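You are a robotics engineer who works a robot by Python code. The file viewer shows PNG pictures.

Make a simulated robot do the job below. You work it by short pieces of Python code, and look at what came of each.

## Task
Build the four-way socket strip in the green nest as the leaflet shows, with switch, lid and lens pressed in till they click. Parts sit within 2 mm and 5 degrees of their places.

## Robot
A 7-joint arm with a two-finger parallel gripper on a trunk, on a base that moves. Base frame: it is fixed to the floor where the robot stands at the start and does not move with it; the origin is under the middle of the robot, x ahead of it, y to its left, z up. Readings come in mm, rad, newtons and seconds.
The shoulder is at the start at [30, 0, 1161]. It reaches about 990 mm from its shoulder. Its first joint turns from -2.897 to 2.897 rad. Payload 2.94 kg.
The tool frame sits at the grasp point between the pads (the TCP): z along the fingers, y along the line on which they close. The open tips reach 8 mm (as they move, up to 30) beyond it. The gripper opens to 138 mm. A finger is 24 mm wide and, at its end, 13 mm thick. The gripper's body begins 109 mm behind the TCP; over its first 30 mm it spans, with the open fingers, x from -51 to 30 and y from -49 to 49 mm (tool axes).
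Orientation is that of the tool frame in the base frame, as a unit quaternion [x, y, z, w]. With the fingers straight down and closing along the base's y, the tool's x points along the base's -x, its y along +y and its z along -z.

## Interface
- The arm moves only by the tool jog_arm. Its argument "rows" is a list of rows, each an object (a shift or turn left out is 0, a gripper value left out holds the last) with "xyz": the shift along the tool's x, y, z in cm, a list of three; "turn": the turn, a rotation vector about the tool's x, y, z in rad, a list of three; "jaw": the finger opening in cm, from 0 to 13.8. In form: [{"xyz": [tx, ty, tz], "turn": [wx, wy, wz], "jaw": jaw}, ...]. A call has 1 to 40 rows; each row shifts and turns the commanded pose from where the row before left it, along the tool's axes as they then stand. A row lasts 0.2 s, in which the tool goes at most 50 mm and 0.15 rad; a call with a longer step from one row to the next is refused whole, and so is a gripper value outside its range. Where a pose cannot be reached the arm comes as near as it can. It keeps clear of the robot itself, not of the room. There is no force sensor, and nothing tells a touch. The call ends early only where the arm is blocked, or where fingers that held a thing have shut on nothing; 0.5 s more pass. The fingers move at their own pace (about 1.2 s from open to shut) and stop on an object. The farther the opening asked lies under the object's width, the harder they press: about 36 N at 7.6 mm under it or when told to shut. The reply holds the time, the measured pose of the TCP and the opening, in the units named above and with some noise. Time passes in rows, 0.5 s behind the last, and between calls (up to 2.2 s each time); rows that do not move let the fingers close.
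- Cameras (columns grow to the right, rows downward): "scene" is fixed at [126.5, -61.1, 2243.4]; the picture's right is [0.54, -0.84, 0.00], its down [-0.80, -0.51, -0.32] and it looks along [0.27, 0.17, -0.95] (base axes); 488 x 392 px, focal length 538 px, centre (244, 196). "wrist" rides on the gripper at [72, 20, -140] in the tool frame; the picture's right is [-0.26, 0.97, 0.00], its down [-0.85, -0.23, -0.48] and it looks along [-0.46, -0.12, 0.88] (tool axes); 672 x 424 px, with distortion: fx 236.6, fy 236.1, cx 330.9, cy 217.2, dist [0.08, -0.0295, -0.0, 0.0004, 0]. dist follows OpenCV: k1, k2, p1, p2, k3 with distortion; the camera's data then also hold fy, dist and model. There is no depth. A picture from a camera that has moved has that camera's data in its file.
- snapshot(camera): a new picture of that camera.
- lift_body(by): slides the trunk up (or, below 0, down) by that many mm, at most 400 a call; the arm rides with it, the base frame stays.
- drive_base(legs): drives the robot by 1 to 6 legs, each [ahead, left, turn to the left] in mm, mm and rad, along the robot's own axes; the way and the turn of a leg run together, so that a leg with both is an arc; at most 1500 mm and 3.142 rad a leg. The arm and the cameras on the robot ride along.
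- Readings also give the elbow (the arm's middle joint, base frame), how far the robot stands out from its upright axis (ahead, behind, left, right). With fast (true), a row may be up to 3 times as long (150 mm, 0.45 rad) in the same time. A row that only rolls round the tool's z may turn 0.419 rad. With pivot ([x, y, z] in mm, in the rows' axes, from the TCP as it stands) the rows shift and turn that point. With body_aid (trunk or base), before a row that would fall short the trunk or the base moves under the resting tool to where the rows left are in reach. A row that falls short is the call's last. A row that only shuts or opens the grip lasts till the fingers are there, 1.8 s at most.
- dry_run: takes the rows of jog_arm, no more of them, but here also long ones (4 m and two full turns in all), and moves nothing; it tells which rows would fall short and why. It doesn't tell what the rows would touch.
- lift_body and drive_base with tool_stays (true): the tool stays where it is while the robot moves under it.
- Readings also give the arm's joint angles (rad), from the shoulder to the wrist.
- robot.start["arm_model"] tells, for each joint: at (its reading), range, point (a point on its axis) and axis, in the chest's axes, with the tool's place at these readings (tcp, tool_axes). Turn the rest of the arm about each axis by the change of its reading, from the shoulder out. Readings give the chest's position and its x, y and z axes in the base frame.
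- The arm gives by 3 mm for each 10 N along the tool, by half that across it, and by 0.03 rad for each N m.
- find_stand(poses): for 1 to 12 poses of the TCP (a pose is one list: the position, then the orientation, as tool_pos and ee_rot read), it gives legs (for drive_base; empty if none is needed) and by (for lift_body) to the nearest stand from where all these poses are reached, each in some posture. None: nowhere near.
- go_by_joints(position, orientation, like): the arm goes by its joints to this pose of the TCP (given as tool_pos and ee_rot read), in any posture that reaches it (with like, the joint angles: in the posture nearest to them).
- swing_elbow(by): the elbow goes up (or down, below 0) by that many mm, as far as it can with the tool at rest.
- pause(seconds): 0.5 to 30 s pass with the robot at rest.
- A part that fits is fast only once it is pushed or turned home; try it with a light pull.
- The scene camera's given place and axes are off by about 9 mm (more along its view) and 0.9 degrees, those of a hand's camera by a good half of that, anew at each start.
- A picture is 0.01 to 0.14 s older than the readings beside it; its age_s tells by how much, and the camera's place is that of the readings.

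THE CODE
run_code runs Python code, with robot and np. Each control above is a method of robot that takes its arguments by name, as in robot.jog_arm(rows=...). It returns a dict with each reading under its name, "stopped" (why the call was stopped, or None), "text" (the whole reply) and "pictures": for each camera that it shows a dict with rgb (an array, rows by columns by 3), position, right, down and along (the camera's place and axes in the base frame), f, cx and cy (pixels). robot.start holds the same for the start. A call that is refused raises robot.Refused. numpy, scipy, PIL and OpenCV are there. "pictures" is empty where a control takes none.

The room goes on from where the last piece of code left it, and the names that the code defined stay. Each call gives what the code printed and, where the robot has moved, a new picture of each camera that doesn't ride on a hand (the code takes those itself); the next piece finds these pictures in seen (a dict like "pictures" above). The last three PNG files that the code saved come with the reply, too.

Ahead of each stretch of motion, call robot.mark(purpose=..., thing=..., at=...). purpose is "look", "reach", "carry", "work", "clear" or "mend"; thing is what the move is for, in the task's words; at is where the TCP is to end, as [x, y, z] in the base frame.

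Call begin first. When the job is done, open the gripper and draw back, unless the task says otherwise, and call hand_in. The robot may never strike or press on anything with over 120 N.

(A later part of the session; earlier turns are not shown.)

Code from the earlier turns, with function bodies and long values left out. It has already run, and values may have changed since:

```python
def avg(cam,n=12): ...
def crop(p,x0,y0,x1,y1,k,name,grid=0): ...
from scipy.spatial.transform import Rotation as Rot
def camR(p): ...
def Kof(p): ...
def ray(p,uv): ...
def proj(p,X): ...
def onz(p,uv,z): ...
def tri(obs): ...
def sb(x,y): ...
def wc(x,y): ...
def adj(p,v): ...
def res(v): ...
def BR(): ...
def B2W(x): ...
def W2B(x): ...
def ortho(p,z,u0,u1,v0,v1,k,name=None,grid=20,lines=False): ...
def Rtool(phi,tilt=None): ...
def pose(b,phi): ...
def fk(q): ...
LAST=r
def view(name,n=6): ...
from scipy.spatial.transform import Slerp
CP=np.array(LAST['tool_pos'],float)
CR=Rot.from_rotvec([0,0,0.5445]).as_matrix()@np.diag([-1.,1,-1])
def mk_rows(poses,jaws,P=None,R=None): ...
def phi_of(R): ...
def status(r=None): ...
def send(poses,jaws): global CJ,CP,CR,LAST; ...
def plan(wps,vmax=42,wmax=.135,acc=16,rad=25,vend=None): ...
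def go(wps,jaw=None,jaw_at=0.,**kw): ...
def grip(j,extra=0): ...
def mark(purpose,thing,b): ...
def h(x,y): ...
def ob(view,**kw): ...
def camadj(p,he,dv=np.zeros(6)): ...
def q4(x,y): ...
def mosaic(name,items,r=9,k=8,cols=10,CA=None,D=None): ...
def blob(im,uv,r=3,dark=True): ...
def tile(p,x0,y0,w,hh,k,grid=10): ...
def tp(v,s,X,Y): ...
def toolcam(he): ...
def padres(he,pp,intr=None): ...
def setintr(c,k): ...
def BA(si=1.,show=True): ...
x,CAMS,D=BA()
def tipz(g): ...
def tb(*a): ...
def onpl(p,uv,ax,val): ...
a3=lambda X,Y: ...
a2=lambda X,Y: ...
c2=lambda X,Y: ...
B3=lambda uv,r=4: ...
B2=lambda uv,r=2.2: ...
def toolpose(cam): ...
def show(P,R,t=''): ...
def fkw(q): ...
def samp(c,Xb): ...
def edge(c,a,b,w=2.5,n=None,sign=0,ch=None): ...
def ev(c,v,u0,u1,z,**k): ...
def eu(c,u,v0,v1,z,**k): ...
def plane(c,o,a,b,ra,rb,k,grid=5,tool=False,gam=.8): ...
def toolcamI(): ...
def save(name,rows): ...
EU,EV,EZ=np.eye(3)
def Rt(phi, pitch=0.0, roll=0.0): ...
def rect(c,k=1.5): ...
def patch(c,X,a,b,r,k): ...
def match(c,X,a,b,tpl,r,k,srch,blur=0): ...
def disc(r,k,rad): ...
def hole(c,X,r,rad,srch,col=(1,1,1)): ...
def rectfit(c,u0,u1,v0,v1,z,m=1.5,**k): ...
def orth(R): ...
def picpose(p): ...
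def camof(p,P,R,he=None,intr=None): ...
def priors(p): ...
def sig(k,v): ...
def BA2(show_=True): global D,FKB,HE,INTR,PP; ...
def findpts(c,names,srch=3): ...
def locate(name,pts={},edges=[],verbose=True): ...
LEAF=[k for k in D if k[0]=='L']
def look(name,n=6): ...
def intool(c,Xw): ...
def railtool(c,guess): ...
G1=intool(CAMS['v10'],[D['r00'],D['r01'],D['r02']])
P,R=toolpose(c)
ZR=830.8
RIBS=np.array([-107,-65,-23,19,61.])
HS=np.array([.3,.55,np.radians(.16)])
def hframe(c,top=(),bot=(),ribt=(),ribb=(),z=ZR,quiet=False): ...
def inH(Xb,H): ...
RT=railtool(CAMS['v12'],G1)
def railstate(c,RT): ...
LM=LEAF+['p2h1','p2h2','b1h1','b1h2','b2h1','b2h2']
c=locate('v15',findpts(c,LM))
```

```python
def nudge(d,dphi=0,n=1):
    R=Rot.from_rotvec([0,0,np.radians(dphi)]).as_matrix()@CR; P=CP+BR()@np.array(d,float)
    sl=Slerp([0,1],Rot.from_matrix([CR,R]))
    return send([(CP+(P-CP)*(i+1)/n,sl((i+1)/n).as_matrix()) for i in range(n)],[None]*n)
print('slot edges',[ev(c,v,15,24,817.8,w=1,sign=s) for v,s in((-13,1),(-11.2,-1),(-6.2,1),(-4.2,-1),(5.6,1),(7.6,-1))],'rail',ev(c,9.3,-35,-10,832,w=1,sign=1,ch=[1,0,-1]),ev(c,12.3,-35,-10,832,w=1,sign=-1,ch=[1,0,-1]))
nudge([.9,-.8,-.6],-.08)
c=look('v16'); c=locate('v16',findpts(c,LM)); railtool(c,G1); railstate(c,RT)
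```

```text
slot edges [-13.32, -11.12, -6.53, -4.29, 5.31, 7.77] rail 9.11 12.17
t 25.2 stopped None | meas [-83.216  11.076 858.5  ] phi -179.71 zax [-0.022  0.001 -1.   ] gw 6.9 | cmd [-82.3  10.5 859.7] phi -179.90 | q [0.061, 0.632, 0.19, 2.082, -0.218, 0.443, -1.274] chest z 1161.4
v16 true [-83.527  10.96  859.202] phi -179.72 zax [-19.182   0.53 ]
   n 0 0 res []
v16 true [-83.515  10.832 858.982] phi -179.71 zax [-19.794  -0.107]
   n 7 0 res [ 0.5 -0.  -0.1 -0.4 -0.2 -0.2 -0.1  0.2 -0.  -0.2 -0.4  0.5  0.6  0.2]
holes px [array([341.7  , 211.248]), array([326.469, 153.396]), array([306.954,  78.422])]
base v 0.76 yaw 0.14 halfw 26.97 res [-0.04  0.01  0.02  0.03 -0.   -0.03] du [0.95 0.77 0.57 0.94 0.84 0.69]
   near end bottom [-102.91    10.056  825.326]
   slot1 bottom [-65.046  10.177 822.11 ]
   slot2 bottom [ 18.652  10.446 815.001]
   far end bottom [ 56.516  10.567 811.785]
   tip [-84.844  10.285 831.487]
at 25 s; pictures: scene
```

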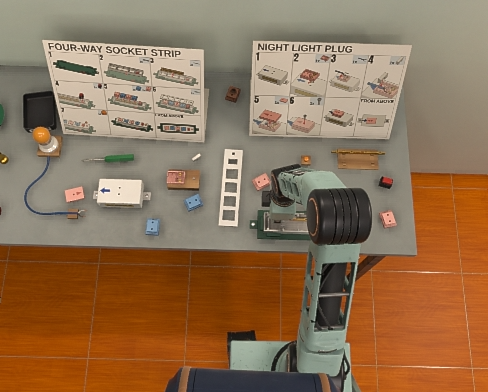

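```python
nudge([.1,-.8,0],-.1)
c=look('v17'); c=locate('v17',findpts(c,LM)); railtool(c,G1); railstate(c,RT)
```

```text
t 25.5 stopped None | meas [-83.566   9.89  858.7  ] phi -179.46 zax [-0.018 -0.001 -1.   ] gw 6.9 | cmd [-82.2   9.7 859.7] phi -180.00 | q [0.061, 0.63, 0.188, 2.086, -0.22, 0.442, -1.274] chest z 1161.4
v17 true [-83.223   9.637 858.954] phi -179.60 zax [-17.707  -0.212]
   n 0 0 res []
v17 true [-83.463   9.898 859.092] phi -179.63 zax [-18.632  -0.541]
   n 7 0 res [ 0.4  0.2  0.2 -0.2 -0.5 -0.3 -0.4  0.   0.1  0.  -0.7  0.5  0.2  0.6]
holes px [array([341.689, 211.252]), array([326.473, 153.392]), array([306.957,  78.415])]
base v 0.63 yaw 0.13 halfw 27.02 res [-0.03  0.02  0.01  0.02  0.01 -0.02] du [0.86 0.73 0.69 0.86 0.81 0.73]
   near end bottom [-102.784    9.187  825.415]
   slot1 bottom [-64.917   9.369 822.243]
   slot2 bottom [ 18.789   9.772 815.231]
   far end bottom [ 56.656   9.954 812.059]
   tip [-84.726   9.448 831.596]
at 26 s; pictures: scene
```

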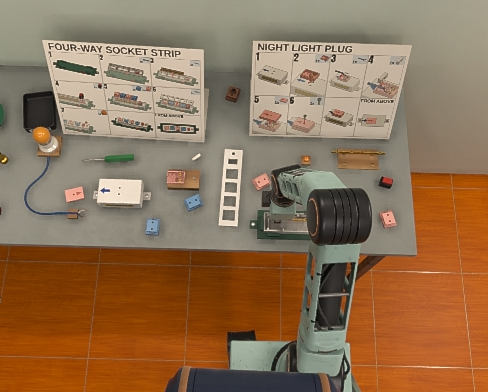

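```python
mark('clear','brass rail',[-83,10,859])
grip(10.5)
c=look('v18'); c=locate('v18',findpts(c,LM))
def railseat(c,sv,idx=(0,1,2)):
    for i in idx:
        uv,sc=hole(c,[-85.3+42*i,sv*9.5+.5,824.2],2.8,1.9,3.5,(1,.8,.2))
        print(i,sc,None if uv is None else onpl(c,uv,2,824.2))
railseat(c,1)
save('b.png',[plane(c,[0,0,824],EU,EV,(-110,50),(-30,32),9),[tile(c,220,0,200,260,3,20)]])
```

```text
t 26.1 stopped None | meas [-83.216   9.104 858.5  ] phi 179.93 zax [-0.018 -0.001 -1.   ] gw 9.7 | cmd [-82.2   9.7 859.7] phi -180.00 | q [0.063, 0.628, 0.187, 2.087, -0.216, 0.442, -1.271] chest z 1161.4
v18 true [-82.406   9.381 858.891] phi 179.89 zax [-17.878  -0.414]
   n 0 0 res []
v18 true [-82.529   9.641 859.618] phi 179.90 zax [-18.565  -0.241]
   n 7 0 res [ 0.1  0.5  0.  -0.1 -0.4 -0.4  0.2  0.  -0.6 -0.1 -0.4  0.4  0.6  0.3]
0 0.8627586364746094 [[-85.211   9.83  824.2  ]]
1 0.9218529462814331 [[-43.252   9.838 824.2  ]]
2 0.9064133167266846 [[ -1.02    9.672 824.2  ]]
at 26 s; pictures: scene, b.png
```

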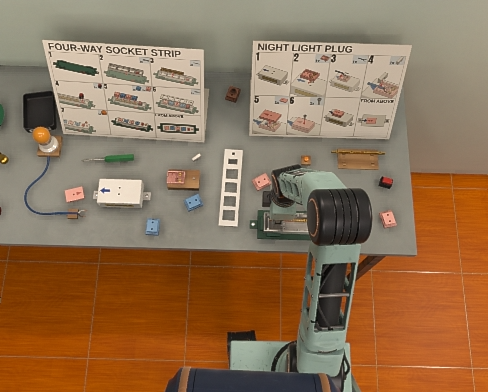

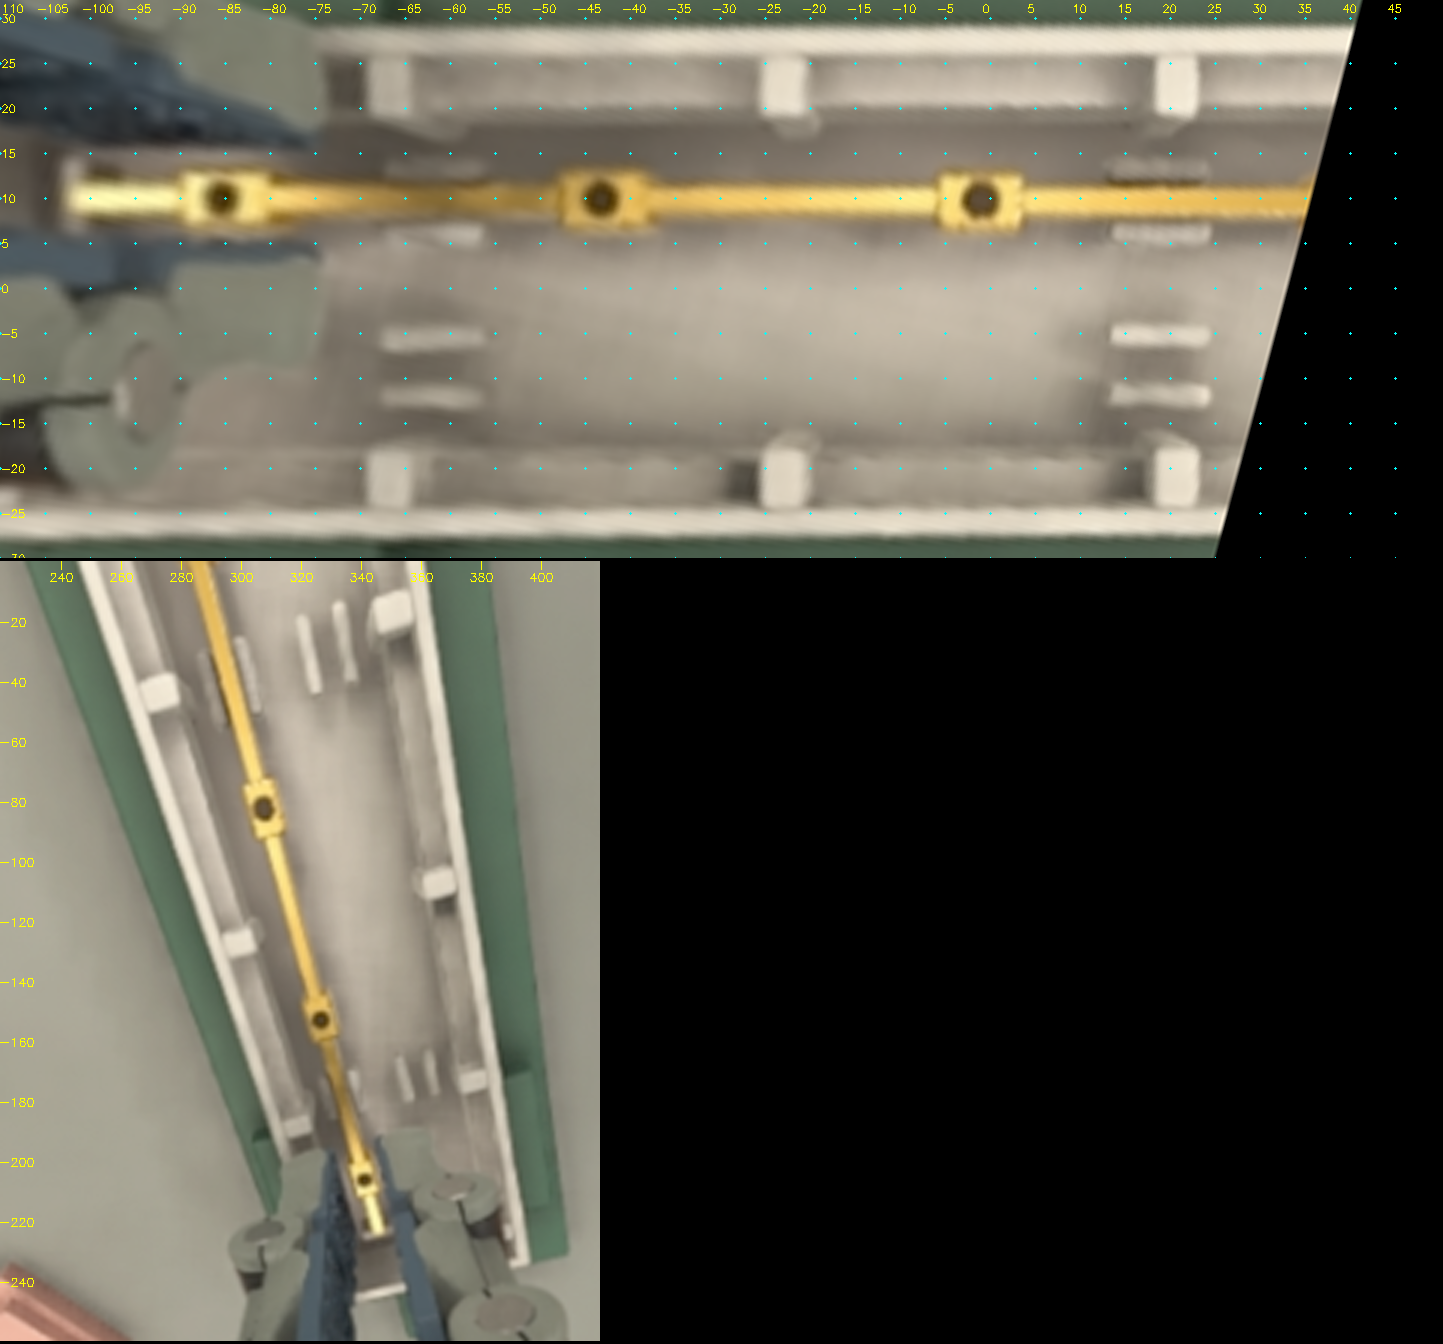

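```python
mark('reach','brass rail',[95,227.3,840])
r=go([([-82.2,9.7,888],Rt(180,-1)),([95,227.2,888],Rt(180,3.7)),([95,227.2,852],Rt(180,3.7)),([95,227.2,840.3],Rt(180,3.7),7)],jaw=16,jaw_at=.9,vmax=38,acc=12)
c=look('v19'); c=locate('v19',findpts(c,LEAF+['r10','r11','r12']))
G2=intool(c,[D['r10'],D['r11'],D['r12']]); print(G2)
save('a.png',[[tile(c,220,0,200,300,3,20),tile(c,300,180,90,70,10)]])
```

```text
t 29.2 stopped None | meas [ 92.511 228.021 840.4  ] phi -179.97 zax [ 0.065 -0.002 -0.998] gw 16.0 | cmd [ 95.  227.2 840.3] phi 180.00 | q [0.257, 1.114, 0.145, 1.093, -0.241, 0.942, -1.609] chest z 1161.2
v19 true [ 94.038 227.712 840.394] phi 179.99 zax [65.654 -1.145]
   n 0 0 res []
v19 true [ 93.929 227.662 840.472] phi 179.97 zax [65.304 -1.433]
   n 10 0 res [-1.9 -1.2  0.8 -0.3 -0.7  1.7 -0.8  0.7  2.  -0.7  1.2  1.1 -1.8  0.8  0.1  0.5  0.3 -0.5 -0.  -1.9]
[[ 1.13   0.276 22.948]
 [43.05   0.191 25.678]
 [84.982  0.063 28.399]]
at 29 s; pictures: scene, a.png
```

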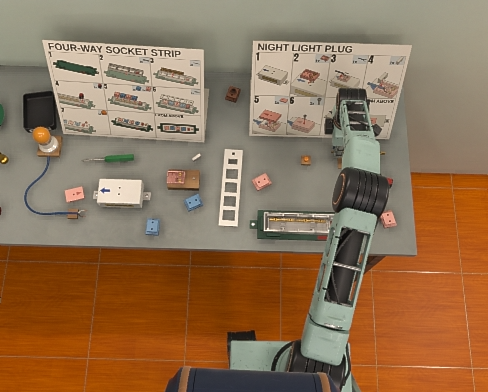

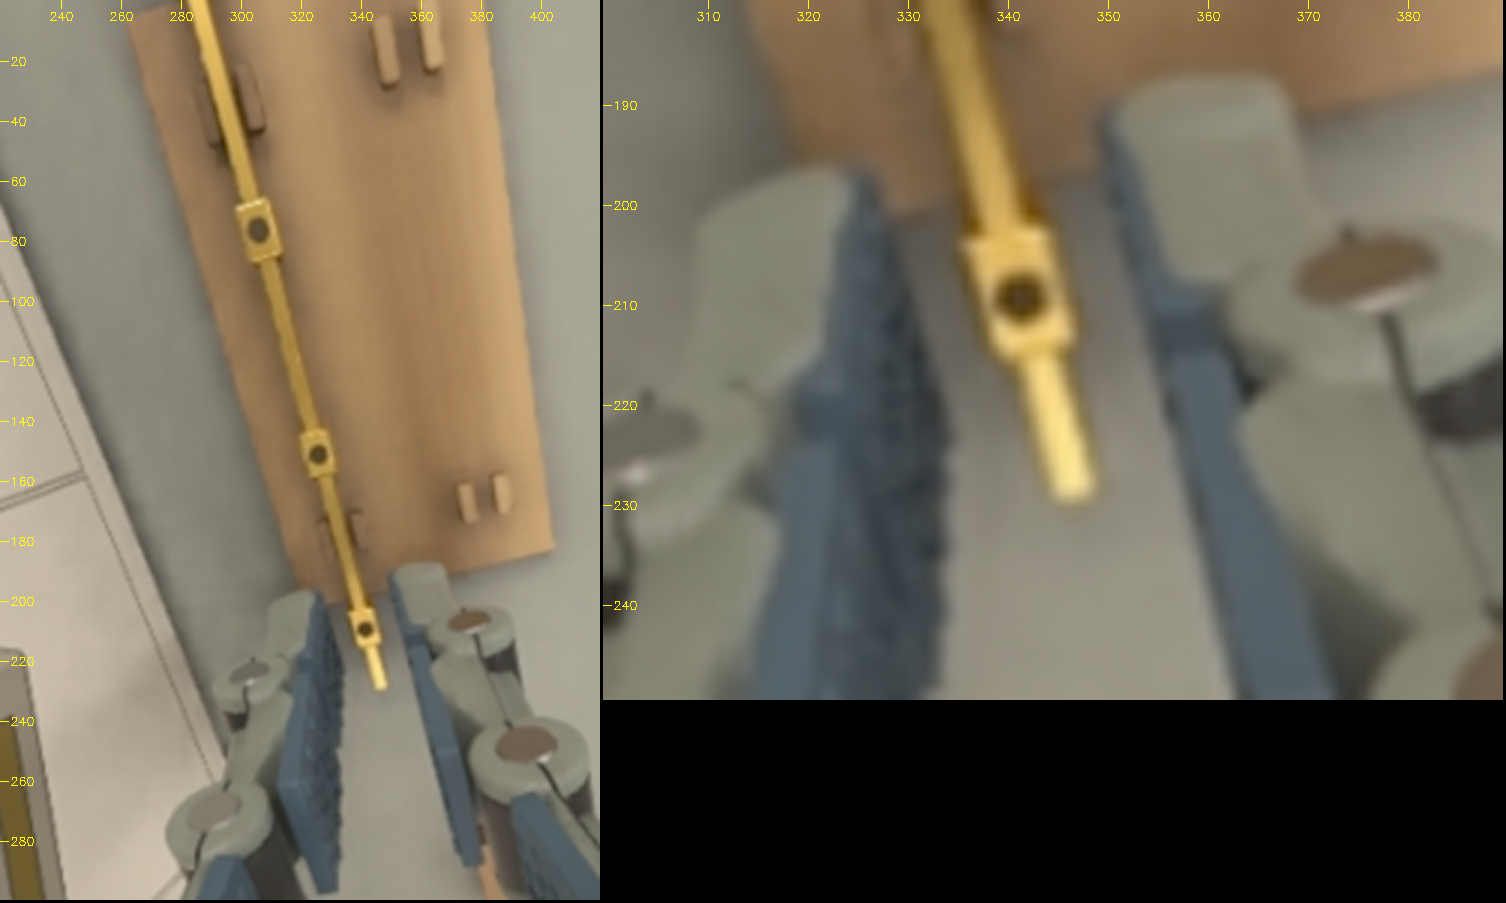

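```python
grip(0)
assert 5<LAST['gripper_width']<8.5
mark('carry','brass rail',[-84.7,-9,859])
r=go([([95,227.2,856],Rt(180,3.7),12),([95,227.2,892],Rt(180,3.7)),([-83.7,-8.6,892],Rt(180.0,-.8)),([-83.7,-8.6,874],Rt(180.0,-.8)),([-83.7,-8.6,865],Rt(180.0,-.8),5)],vmax=34,acc=9)
c=look('v20'); c=locate('v20',findpts(c,LM)); RT=railtool(c,G2); print(RT); railstate(c,RT)
save('b.png',[plane(c,[0,0,818],EU,EV,(-110,50),(-30,32),9),[tile(c,220,0,200,260,3,20)]])
```

```text
t 30.0 stopped None | meas [ 92.547 227.885 840.5  ] phi 179.98 zax [ 0.065 -0.002 -0.998] gw 7.1 | cmd [ 95.  227.2 840.3] phi 180.00 | q [0.257, 1.114, 0.145, 1.094, -0.241, 0.942, -1.609] chest z 1161.2
t 33.7 stopped None | meas [-84.732  -8.454 864.9  ] phi -179.81 zax [-0.009 -0.005 -1.   ] gw 7.1 | cmd [-83.7  -8.6 865. ] phi 180.00 | q [0.047, 0.59, 0.183, 2.145, -0.223, 0.426, -1.251] chest z 1161.2
v20 true [-84.231  -8.38  864.786] phi -179.88 zax [-8.996 -3.683]
   n 0 0 res []
v20 true [-83.831  -8.237 865.   ] phi -179.93 zax [-10.104  -4.015]
   n 6 0 res [ 0.2 -0.8 -0.5 -0.6  0.3  0.2 -0.3  0.  -0.7  0.8  0.6  0.4]
holes px [array([341.153, 209.125]), array([325.688, 151.413]), array([305.76 ,  76.314])]
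[[ 0.902  0.056 23.678]
 [42.852  0.103 25.722]
 [84.802  0.15  27.767]]
base v 0.61 yaw 0.12 halfw 27.04 res [-0.02 -0.01  0.03  0.03 -0.01 -0.02] du [0.7  0.71 0.66 0.61 0.73 0.74]
   near end bottom [-101.63    -8.832  829.337]
   slot1 bottom [-63.695  -8.918 827.103]
   slot2 bottom [ 20.159  -9.109 822.166]
   far end bottom [ 58.093  -9.195 819.933]
   tip [-84.835  -8.778 837.501]
at 34 s; pictures: scene, b.png
```

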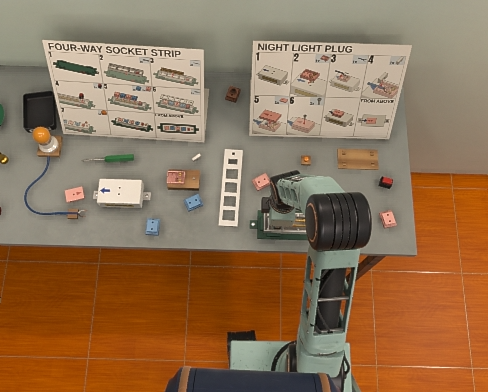

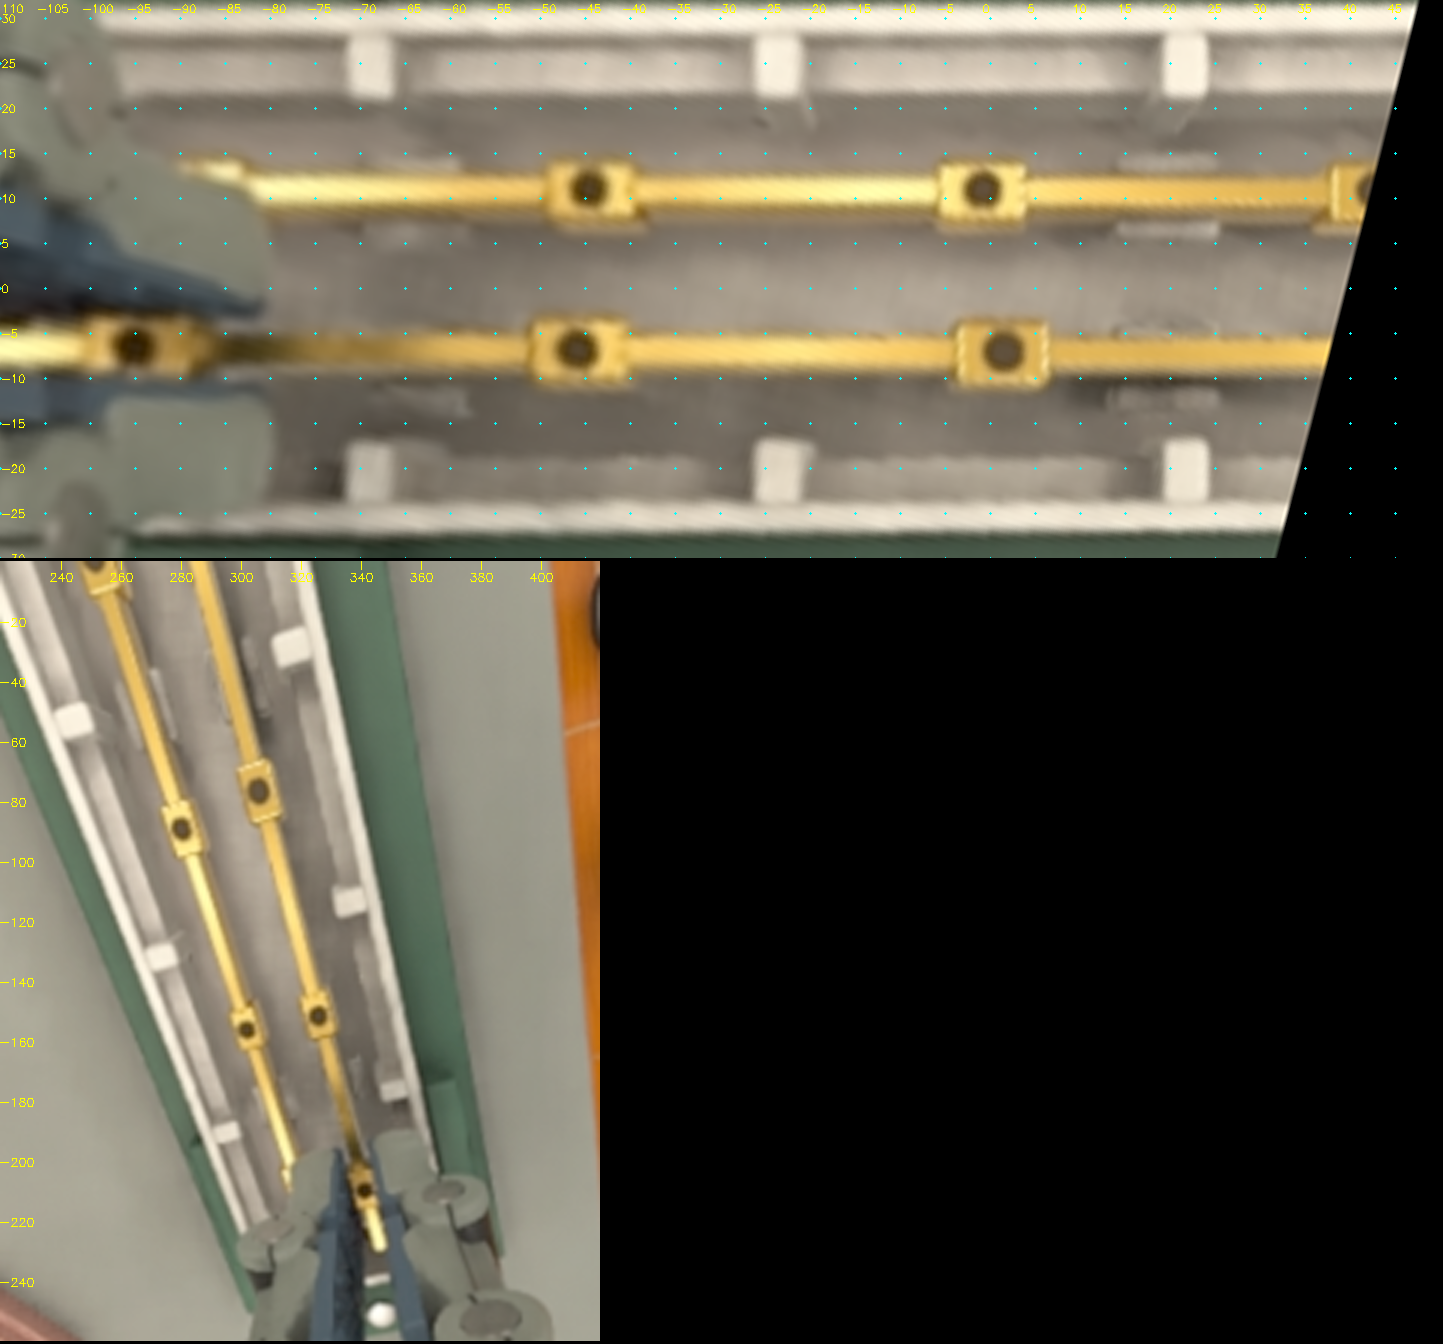

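```python
RT=G2.copy(); RT[:,1]=[.07,.07,.05]; RT[:,0]-=.05
R1=Rt(180.05,-.9)
send([(B2W([-84.8,-9.2,865]),R1),(B2W([-84.9,-9.3,864.3]),R1),(B2W([-84.9,-9.3,863.2]),R1)],[None]*3)
c=look('v21'); c=locate('v21',findpts(c,LM)); railtool(c,G2); railstate(c,RT)
```

```text
t 34.5 stopped None | meas [-85.792  -8.874 863.4  ] phi -179.81 zax [-0.01  -0.003 -1.   ] gw 7.1 | cmd [-84.9  -9.3 863.2] phi -179.95 | q [0.044, 0.59, 0.183, 2.149, -0.222, 0.419, -1.246] chest z 1161.2
v21 true [-85.735  -9.403 863.393] phi -179.97 zax [-11.768  -1.478]
   n 0 0 res []
v21 true [-85.649  -9.686 863.539] phi -179.96 zax [-12.501  -1.612]
   n 6 0 res [ 0.1  0.1 -0.2 -0.4  0.1 -0.   0.2 -0.5 -0.7  0.6  0.9  0.3]
holes px [array([341.164, 209.129]), array([325.707, 151.399]), array([305.744,  76.318])]
base v 0.38 yaw 0.10 halfw 27.00 res [-0.03 -0.01  0.04  0.05 -0.02 -0.03] du [0.94 0.86 0.72 0.97 0.97 0.75]
   near end bottom [-103.729  -10.031  828.93 ]
   slot1 bottom [-65.83  -10.067 825.99 ]
   slot2 bottom [ 17.947 -10.145 819.49 ]
   far end bottom [ 55.846 -10.181 816.549]
   tip [-86.906  -9.963 836.041]
at 35 s; pictures: scene
```

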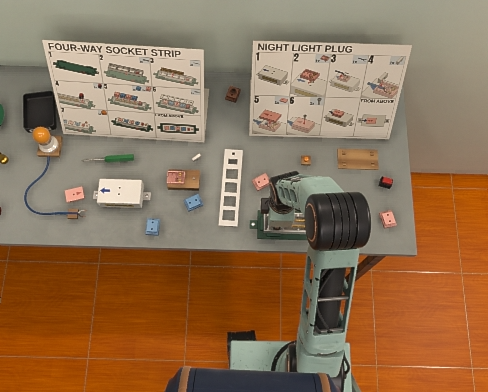

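```python
R1=Rt(180.05,-1.0)
send([(B2W([-84.4,-8.8,862.4]),R1),(B2W([-84.2,-8.8,861]),R1),(B2W([-84.2,-8.8,859.8]),R1),(B2W([-84.2,-8.8,859.2]),R1)],[None]*4)
c=look('v22'); c=locate('v22',findpts(c,LM)); railtool(c,G2); railstate(c,RT)
```

```text
t 35.7 stopped None | meas [-84.691  -7.201 859.2  ] phi -179.97 zax [-0.021 -0.003 -1.   ] gw 7.1 | cmd [-84.2  -8.8 859.2] phi -179.95 | q [0.059, 0.602, 0.19, 2.145, -0.22, 0.412, -1.26] chest z 1161.2
v22 true [-84.639  -7.967 859.931] phi -179.96 zax [-19.715  -2.392]
   n 0 0 res []
v22 true [-84.58   -8.228 860.19 ] phi -179.95 zax [-20.572  -2.726]
   n 6 0 res [ 0.3 -0.1 -0.6 -0.3  0.6  0.2  0.2 -0.9 -0.3  1.   0.4  0.3]
holes px [array([341.152, 209.114]), array([325.754, 151.383]), array([305.876,  76.327])]
base v 0.60 yaw 0.16 halfw 27.04 res [-0.03 -0.01  0.04  0.05 -0.02 -0.03] du [0.84 0.8  0.71 0.89 0.85 0.81]
   near end bottom [-102.877   -8.723  825.72 ]
   slot1 bottom [-65.003  -8.792 822.474]
   slot2 bottom [ 18.719  -8.944 815.298]
   far end bottom [ 56.594  -9.012 812.052]
   tip [-85.996  -8.661 832.696]
at 36 s; pictures: scene
```

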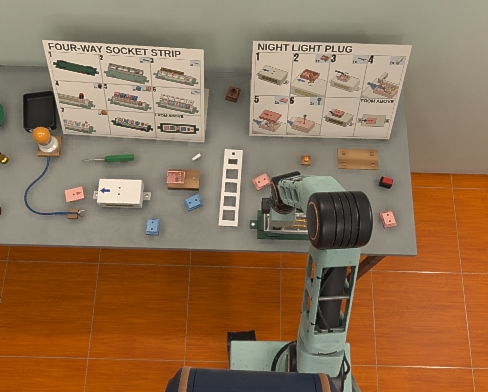

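```python
nudge([0,-.6,-.6])
c=look('v23'); c=locate('v23',findpts(c,LM)); railtool(c,G2); railstate(c,RT)
```

```text
t 36.0 stopped None | meas [-85.472  -8.134 858.8  ] phi -179.91 zax [-0.017 -0.003 -1.   ] gw 7.1 | cmd [-84.2  -9.4 858.6] phi -179.95 | q [0.054, 0.604, 0.187, 2.145, -0.222, 0.41, -1.255] chest z 1161.2
v23 true [-84.799  -8.067 858.92 ] phi -179.97 zax [-17.403  -1.893]
   n 0 0 res []
v23 true [-84.629  -8.056 859.327] phi 180.00 zax [-18.671  -2.176]
   n 6 0 res [ 0.3 -0.3 -0.5 -0.5 -0.   0.3  0.1 -0.5 -0.6  1.2  0.6  0.6]
holes px [array([341.152, 209.117]), array([325.808, 151.392]), array([305.978,  76.269])]
base v 0.62 yaw 0.15 halfw 27.04 res [-0.03  0.01  0.02  0.04 -0.02 -0.02] du [0.81 0.8  0.71 0.86 0.8  0.8 ]
   near end bottom [-102.833   -8.554  824.825]
   slot1 bottom [-64.952  -8.651 821.651]
   slot2 bottom [ 18.783  -8.867 814.634]
   far end bottom [ 56.663  -8.965 811.46 ]
   tip [-85.965  -8.509 831.832]
at 36 s; pictures: scene
```

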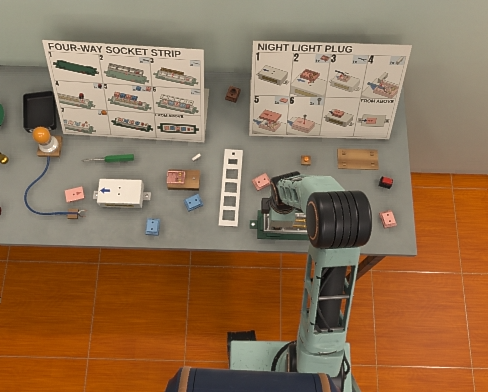

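```python
nudge([0,-.7,0])
c=look('v24'); c=locate('v24',findpts(c,LM)); railtool(c,G2); railstate(c,RT)
```

```text
t 36.5 stopped None | meas [-85.188  -9.229 857.9  ] phi -179.81 zax [-0.015 -0.002 -1.   ] gw 7.1 | cmd [-84.2 -10.1 858.6] phi -179.95 | q [0.049, 0.606, 0.183, 2.149, -0.225, 0.405, -1.251] chest z 1161.2
v24 true [-84.665  -9.538 857.922] phi -179.86 zax [-15.693  -1.668]
   n 0 0 res []
v24 true [-84.769  -9.114 858.505] phi -179.88 zax [-16.918  -1.373]
   n 6 0 res [-0.1  0.2 -0.3 -0.2  0.2  0.2  0.1 -0.6 -0.7  1.1  0.3  0.3]
holes px [array([341.172, 209.118]), array([325.695, 151.477]), array([305.74 ,  76.318])]
base v 0.53 yaw 0.14 halfw 27.02 res [-0.01 -0.    0.02  0.02 -0.01 -0.01] du [0.83 0.89 0.69 0.94 0.8  0.79]
   near end bottom [-102.925   -9.546  823.972]
   slot1 bottom [-65.04   -9.553 820.864]
   slot2 bottom [ 18.708  -9.57  813.994]
   far end bottom [ 56.594  -9.577 810.886]
   tip [-86.071  -9.468 831.009]
at 37 s; pictures: scene
```

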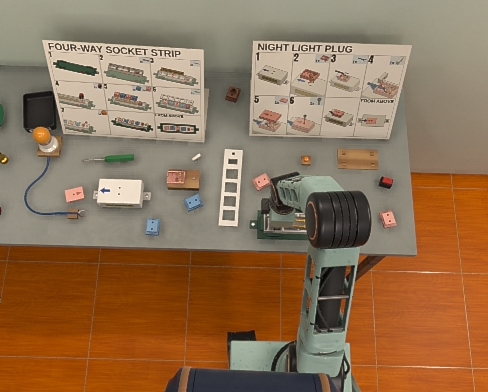

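```python
mark('clear','brass rail',[-84.7,-9,859])
grip(10.5)
c=look('v25'); c=locate('v25',findpts(c,LM)); railseat(c,-1); railseat(c,1,(1,2))
save('b.png',[plane(c,[0,0,824],EU,EV,(-110,50),(-30,32),9)])
save('a.png',[[plane(CAMS[v],[0,0,z],EU,EV,(200,265),(100,160),7) for v in ('v0','v1','v2')] for z in (800,828,834)])
```

```text
t 37.1 stopped None | meas [-85.173  -9.006 858.4  ] phi -179.81 zax [-0.015 -0.002 -1.   ] gw 9.8 | cmd [-84.2 -10.1 858.6] phi -179.95 | q [0.049, 0.604, 0.183, 2.147, -0.225, 0.407, -1.251] chest z 1161.2
v25 true [-84.689  -8.921 858.57 ] phi -179.85 zax [-15.417  -0.923]
   n 0 0 res []
v25 true [-84.818  -8.798 858.823] phi -179.86 zax [-16.031  -0.939]
   n 6 0 res [ 0.3  0.2 -0.5 -0.1  0.4 -0.2 -0.  -0.6 -0.5  1.   0.1  0.3]
0 0.8061196208000183 [[-85.762 -10.526 824.2  ]]
1 0.9182552695274353 [[-43.787 -10.287 824.2  ]]
2 0.9323315024375916 [[ -1.499  -9.946 824.2  ]]
1 0.9157257676124573 [[-43.442   8.803 824.2  ]]
2 0.9062843322753906 [[ -1.193   8.899 824.2  ]]
at 37 s; pictures: scene, b.png, a.png
```

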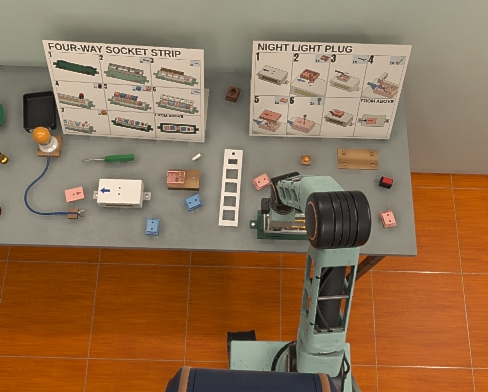

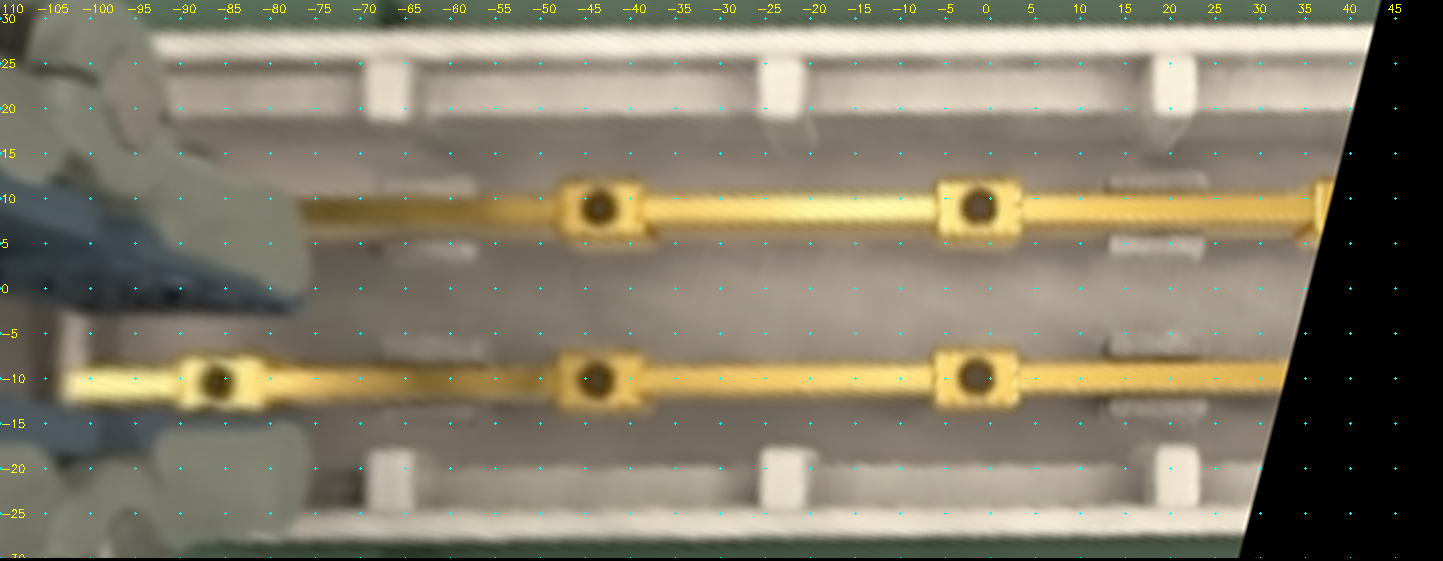

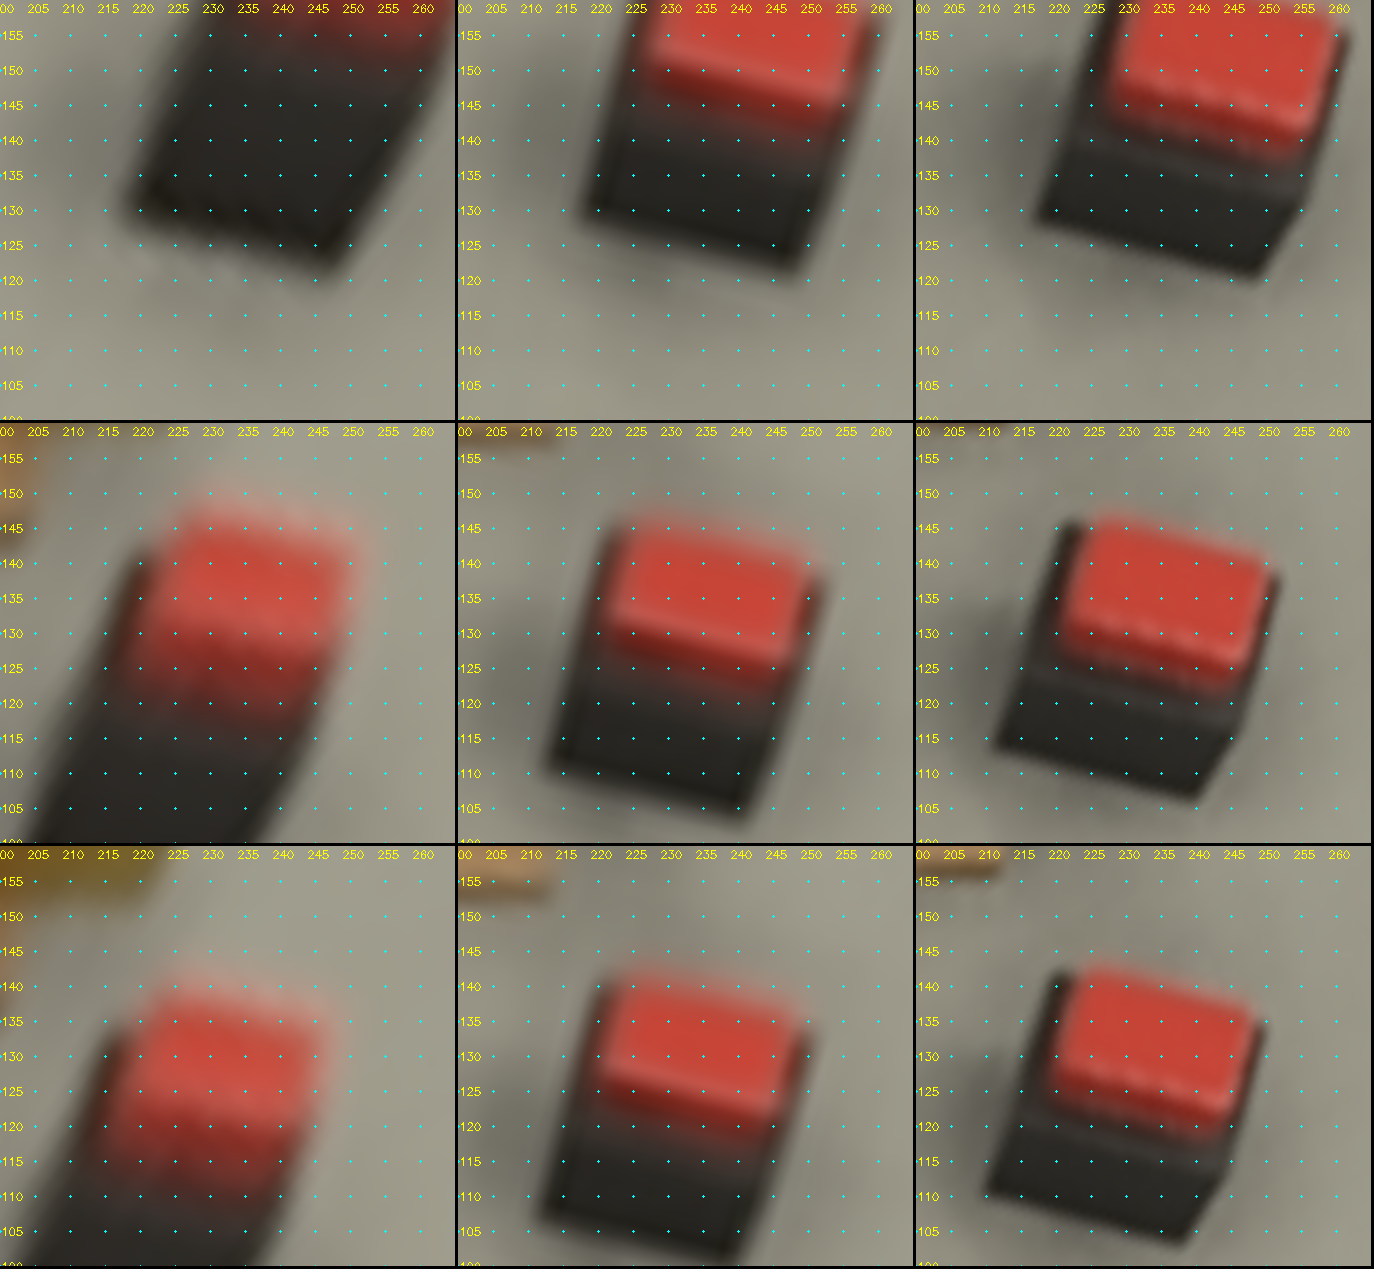

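```python
print(hframe(c,[(-70,-50),(-40,-10),(0,30)],[(-75,-50),(-40,-10),(0,20)],(1,2,3),(1,2,3)))
mark('reach','switch',[235.6,134.5,844])
r=go([([-84.2,-10.1,895],Rt(180,0)),([235.6,134.5,895],Rt(165.5)),([235.6,134.5,866],Rt(165.5))],jaw=40,jaw_at=.8,vmax=42,acc=13)
c=look('v26'); c=locate('v26',findpts(c,LM+['pinkh1','pinkh2']))
crop(c,0,0,672,424,2,'a.png',40)
save('b.png',[[plane(c,[0,0,z],EU,EV,(205,265),(105,165),8) for z in (800,820,828)],[tile(c,290,160,100,90,7)]])
```

```text
base v -0.18 yaw 0.38 halfw 27.00 res [-0.02  0.01  0.02  0.03 -0.01 -0.01] du [0.61 0.52 0.38 0.84 0.72 0.69]
[ 0.648 -0.18   0.007]
t 40.3 stopped None | meas [236.319 134.445 865.   ] phi 165.62 zax [ 0.  0. -1.] gw 40.0 | cmd [235.6 134.5 866. ] phi 165.50 | q [0.553, 0.962, 0.131, 1.328, -0.145, 0.86, -1.691] chest z 1161.4
v26 true [235.836 134.995 865.16 ] phi 165.60 zax [0.235 0.042]
   n 0 0 res []
v26 true [235.982 134.092 864.792] phi 165.62 zax [ 0.466 -0.912]
   n 6 0 res [-0.4 -0.6  0.3 -0.1 -0.4 -0.2  1.5 -0.5  0.5 -0.2 -0.1  0.5]
at 40 s; pictures: scene, a.png, b.png
```

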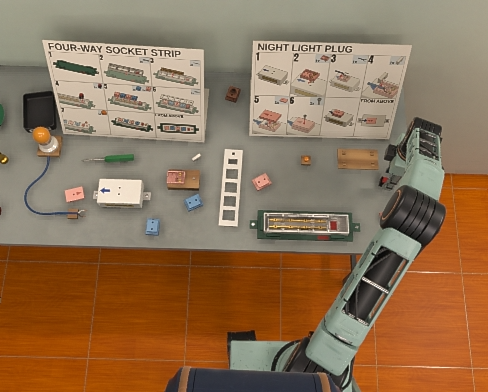

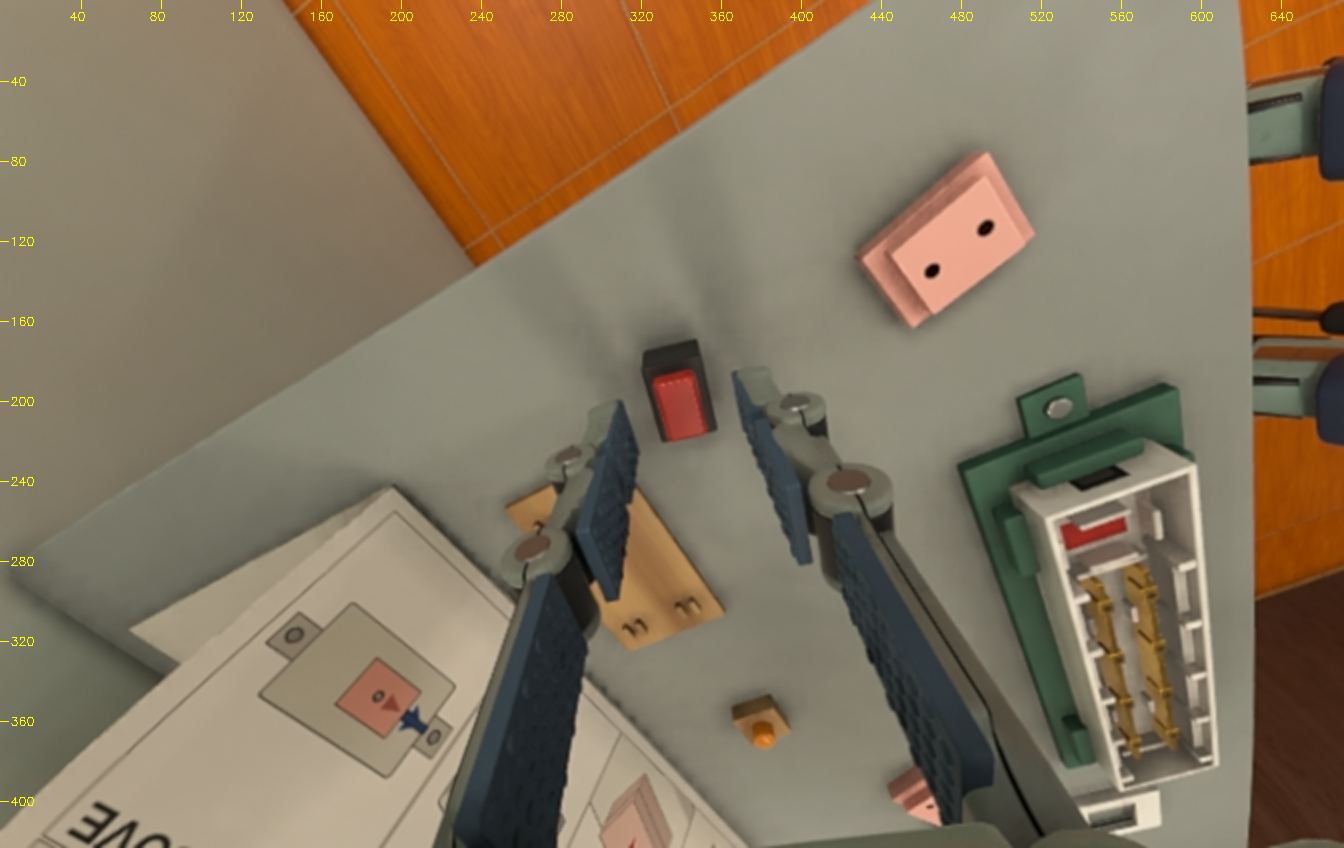

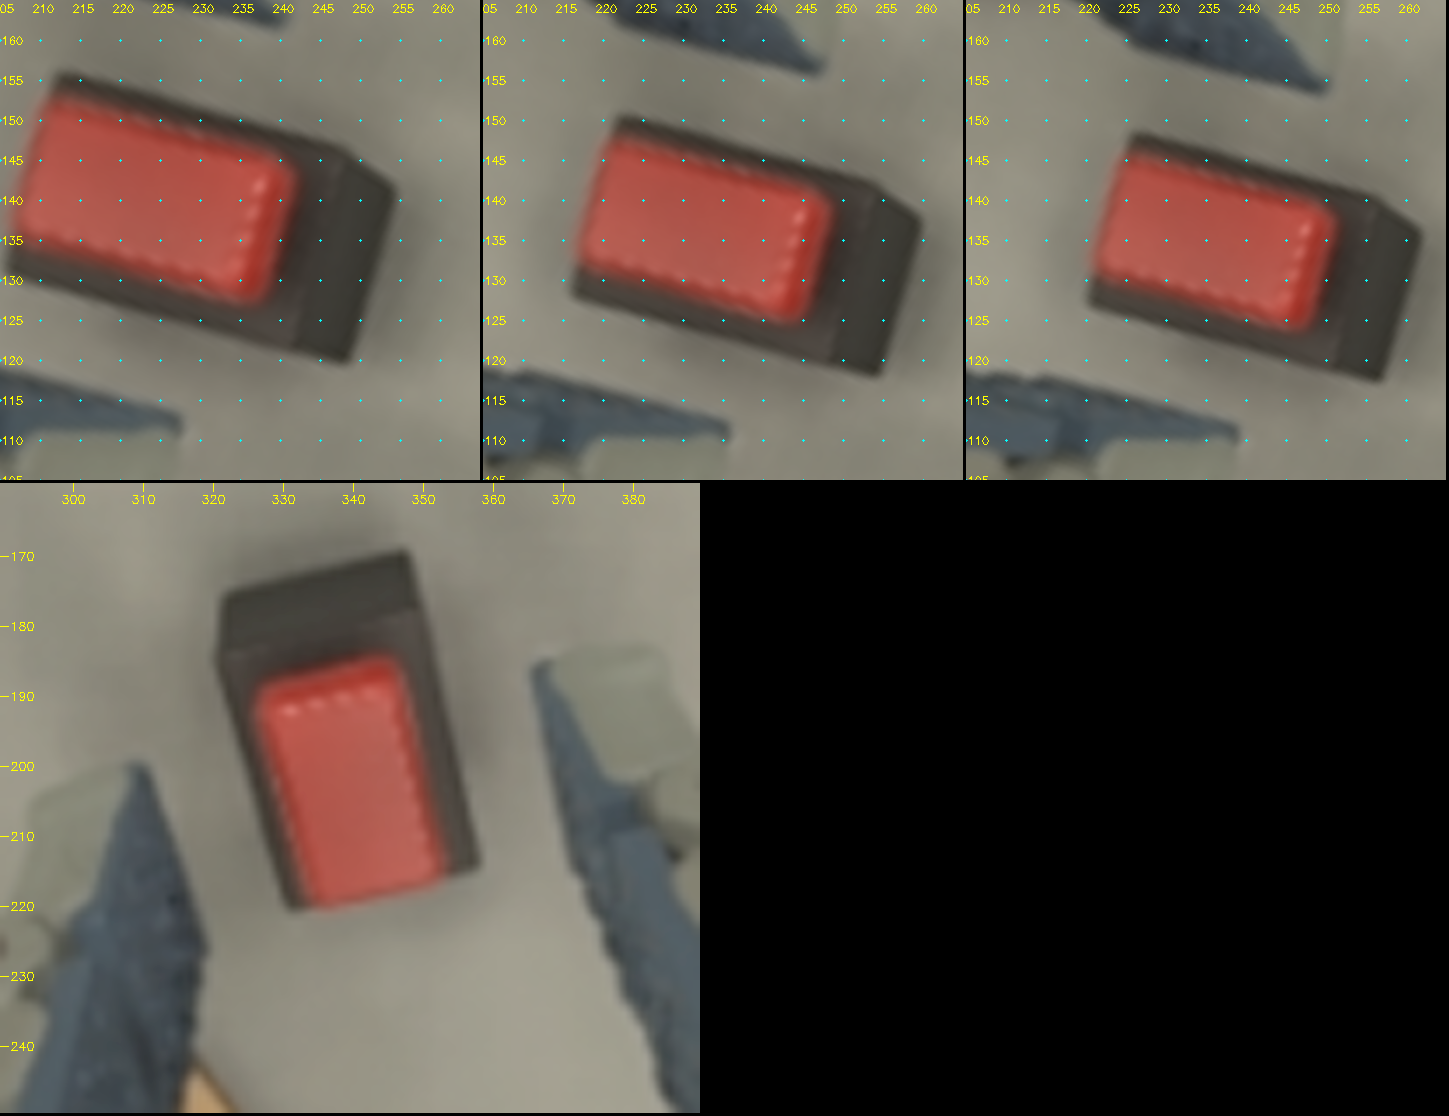

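```python
r=go([([235.7,134.8,845.6],Rt(165.15))],vmax=10,acc=6)
grip(14)
c=look('v27'); c=locate('v27',findpts(c,LM+['pinkh1','pinkh2']))
P,R=toolpose(c); zb=P[2]-800.2; print(zb)
def tplane(c,z,rx=(-30,30),ry=(-30,30),k=8,gam=.7): return plane(c,[0,0,z],EU,-EV,rx,ry,k,tool=True,gam=gam)
save('b.png',[[tplane(c,z,gam=.55) for z in (zb,zb-23,zb-30)],[tile(c,290,160,100,90,7)]])
```

```text
t 41.3 stopped None | meas [235.275 136.22  845.   ] phi 165.21 zax [ 0.003 -0.001 -1.   ] gw 40.0 | cmd [235.7 134.8 845.6] phi 165.15 | q [0.548, 0.997, 0.126, 1.323, -0.147, 0.831, -1.679] chest z 1161.4
t 42.1 stopped None | meas [235.138 136.184 845.   ] phi 165.21 zax [ 0.003 -0.001 -1.   ] gw 24.1 | cmd [235.7 134.8 845.6] phi 165.15 | q [0.548, 0.997, 0.126, 1.323, -0.147, 0.831, -1.679] chest z 1161.4
v27 true [234.837 135.513 845.257] phi 165.19 zax [ 1.901 -1.197]
   n 0 0 res []
v27 true [234.694 135.    845.585] phi 165.16 zax [ 1.923 -1.569]
   n 5 0 res [-0.4 -0.4  0.1  0.3 -0.2 -0.1  0.8 -0.   0.   0.2]
45.38518607459673
at 42 s; pictures: scene, b.png
```

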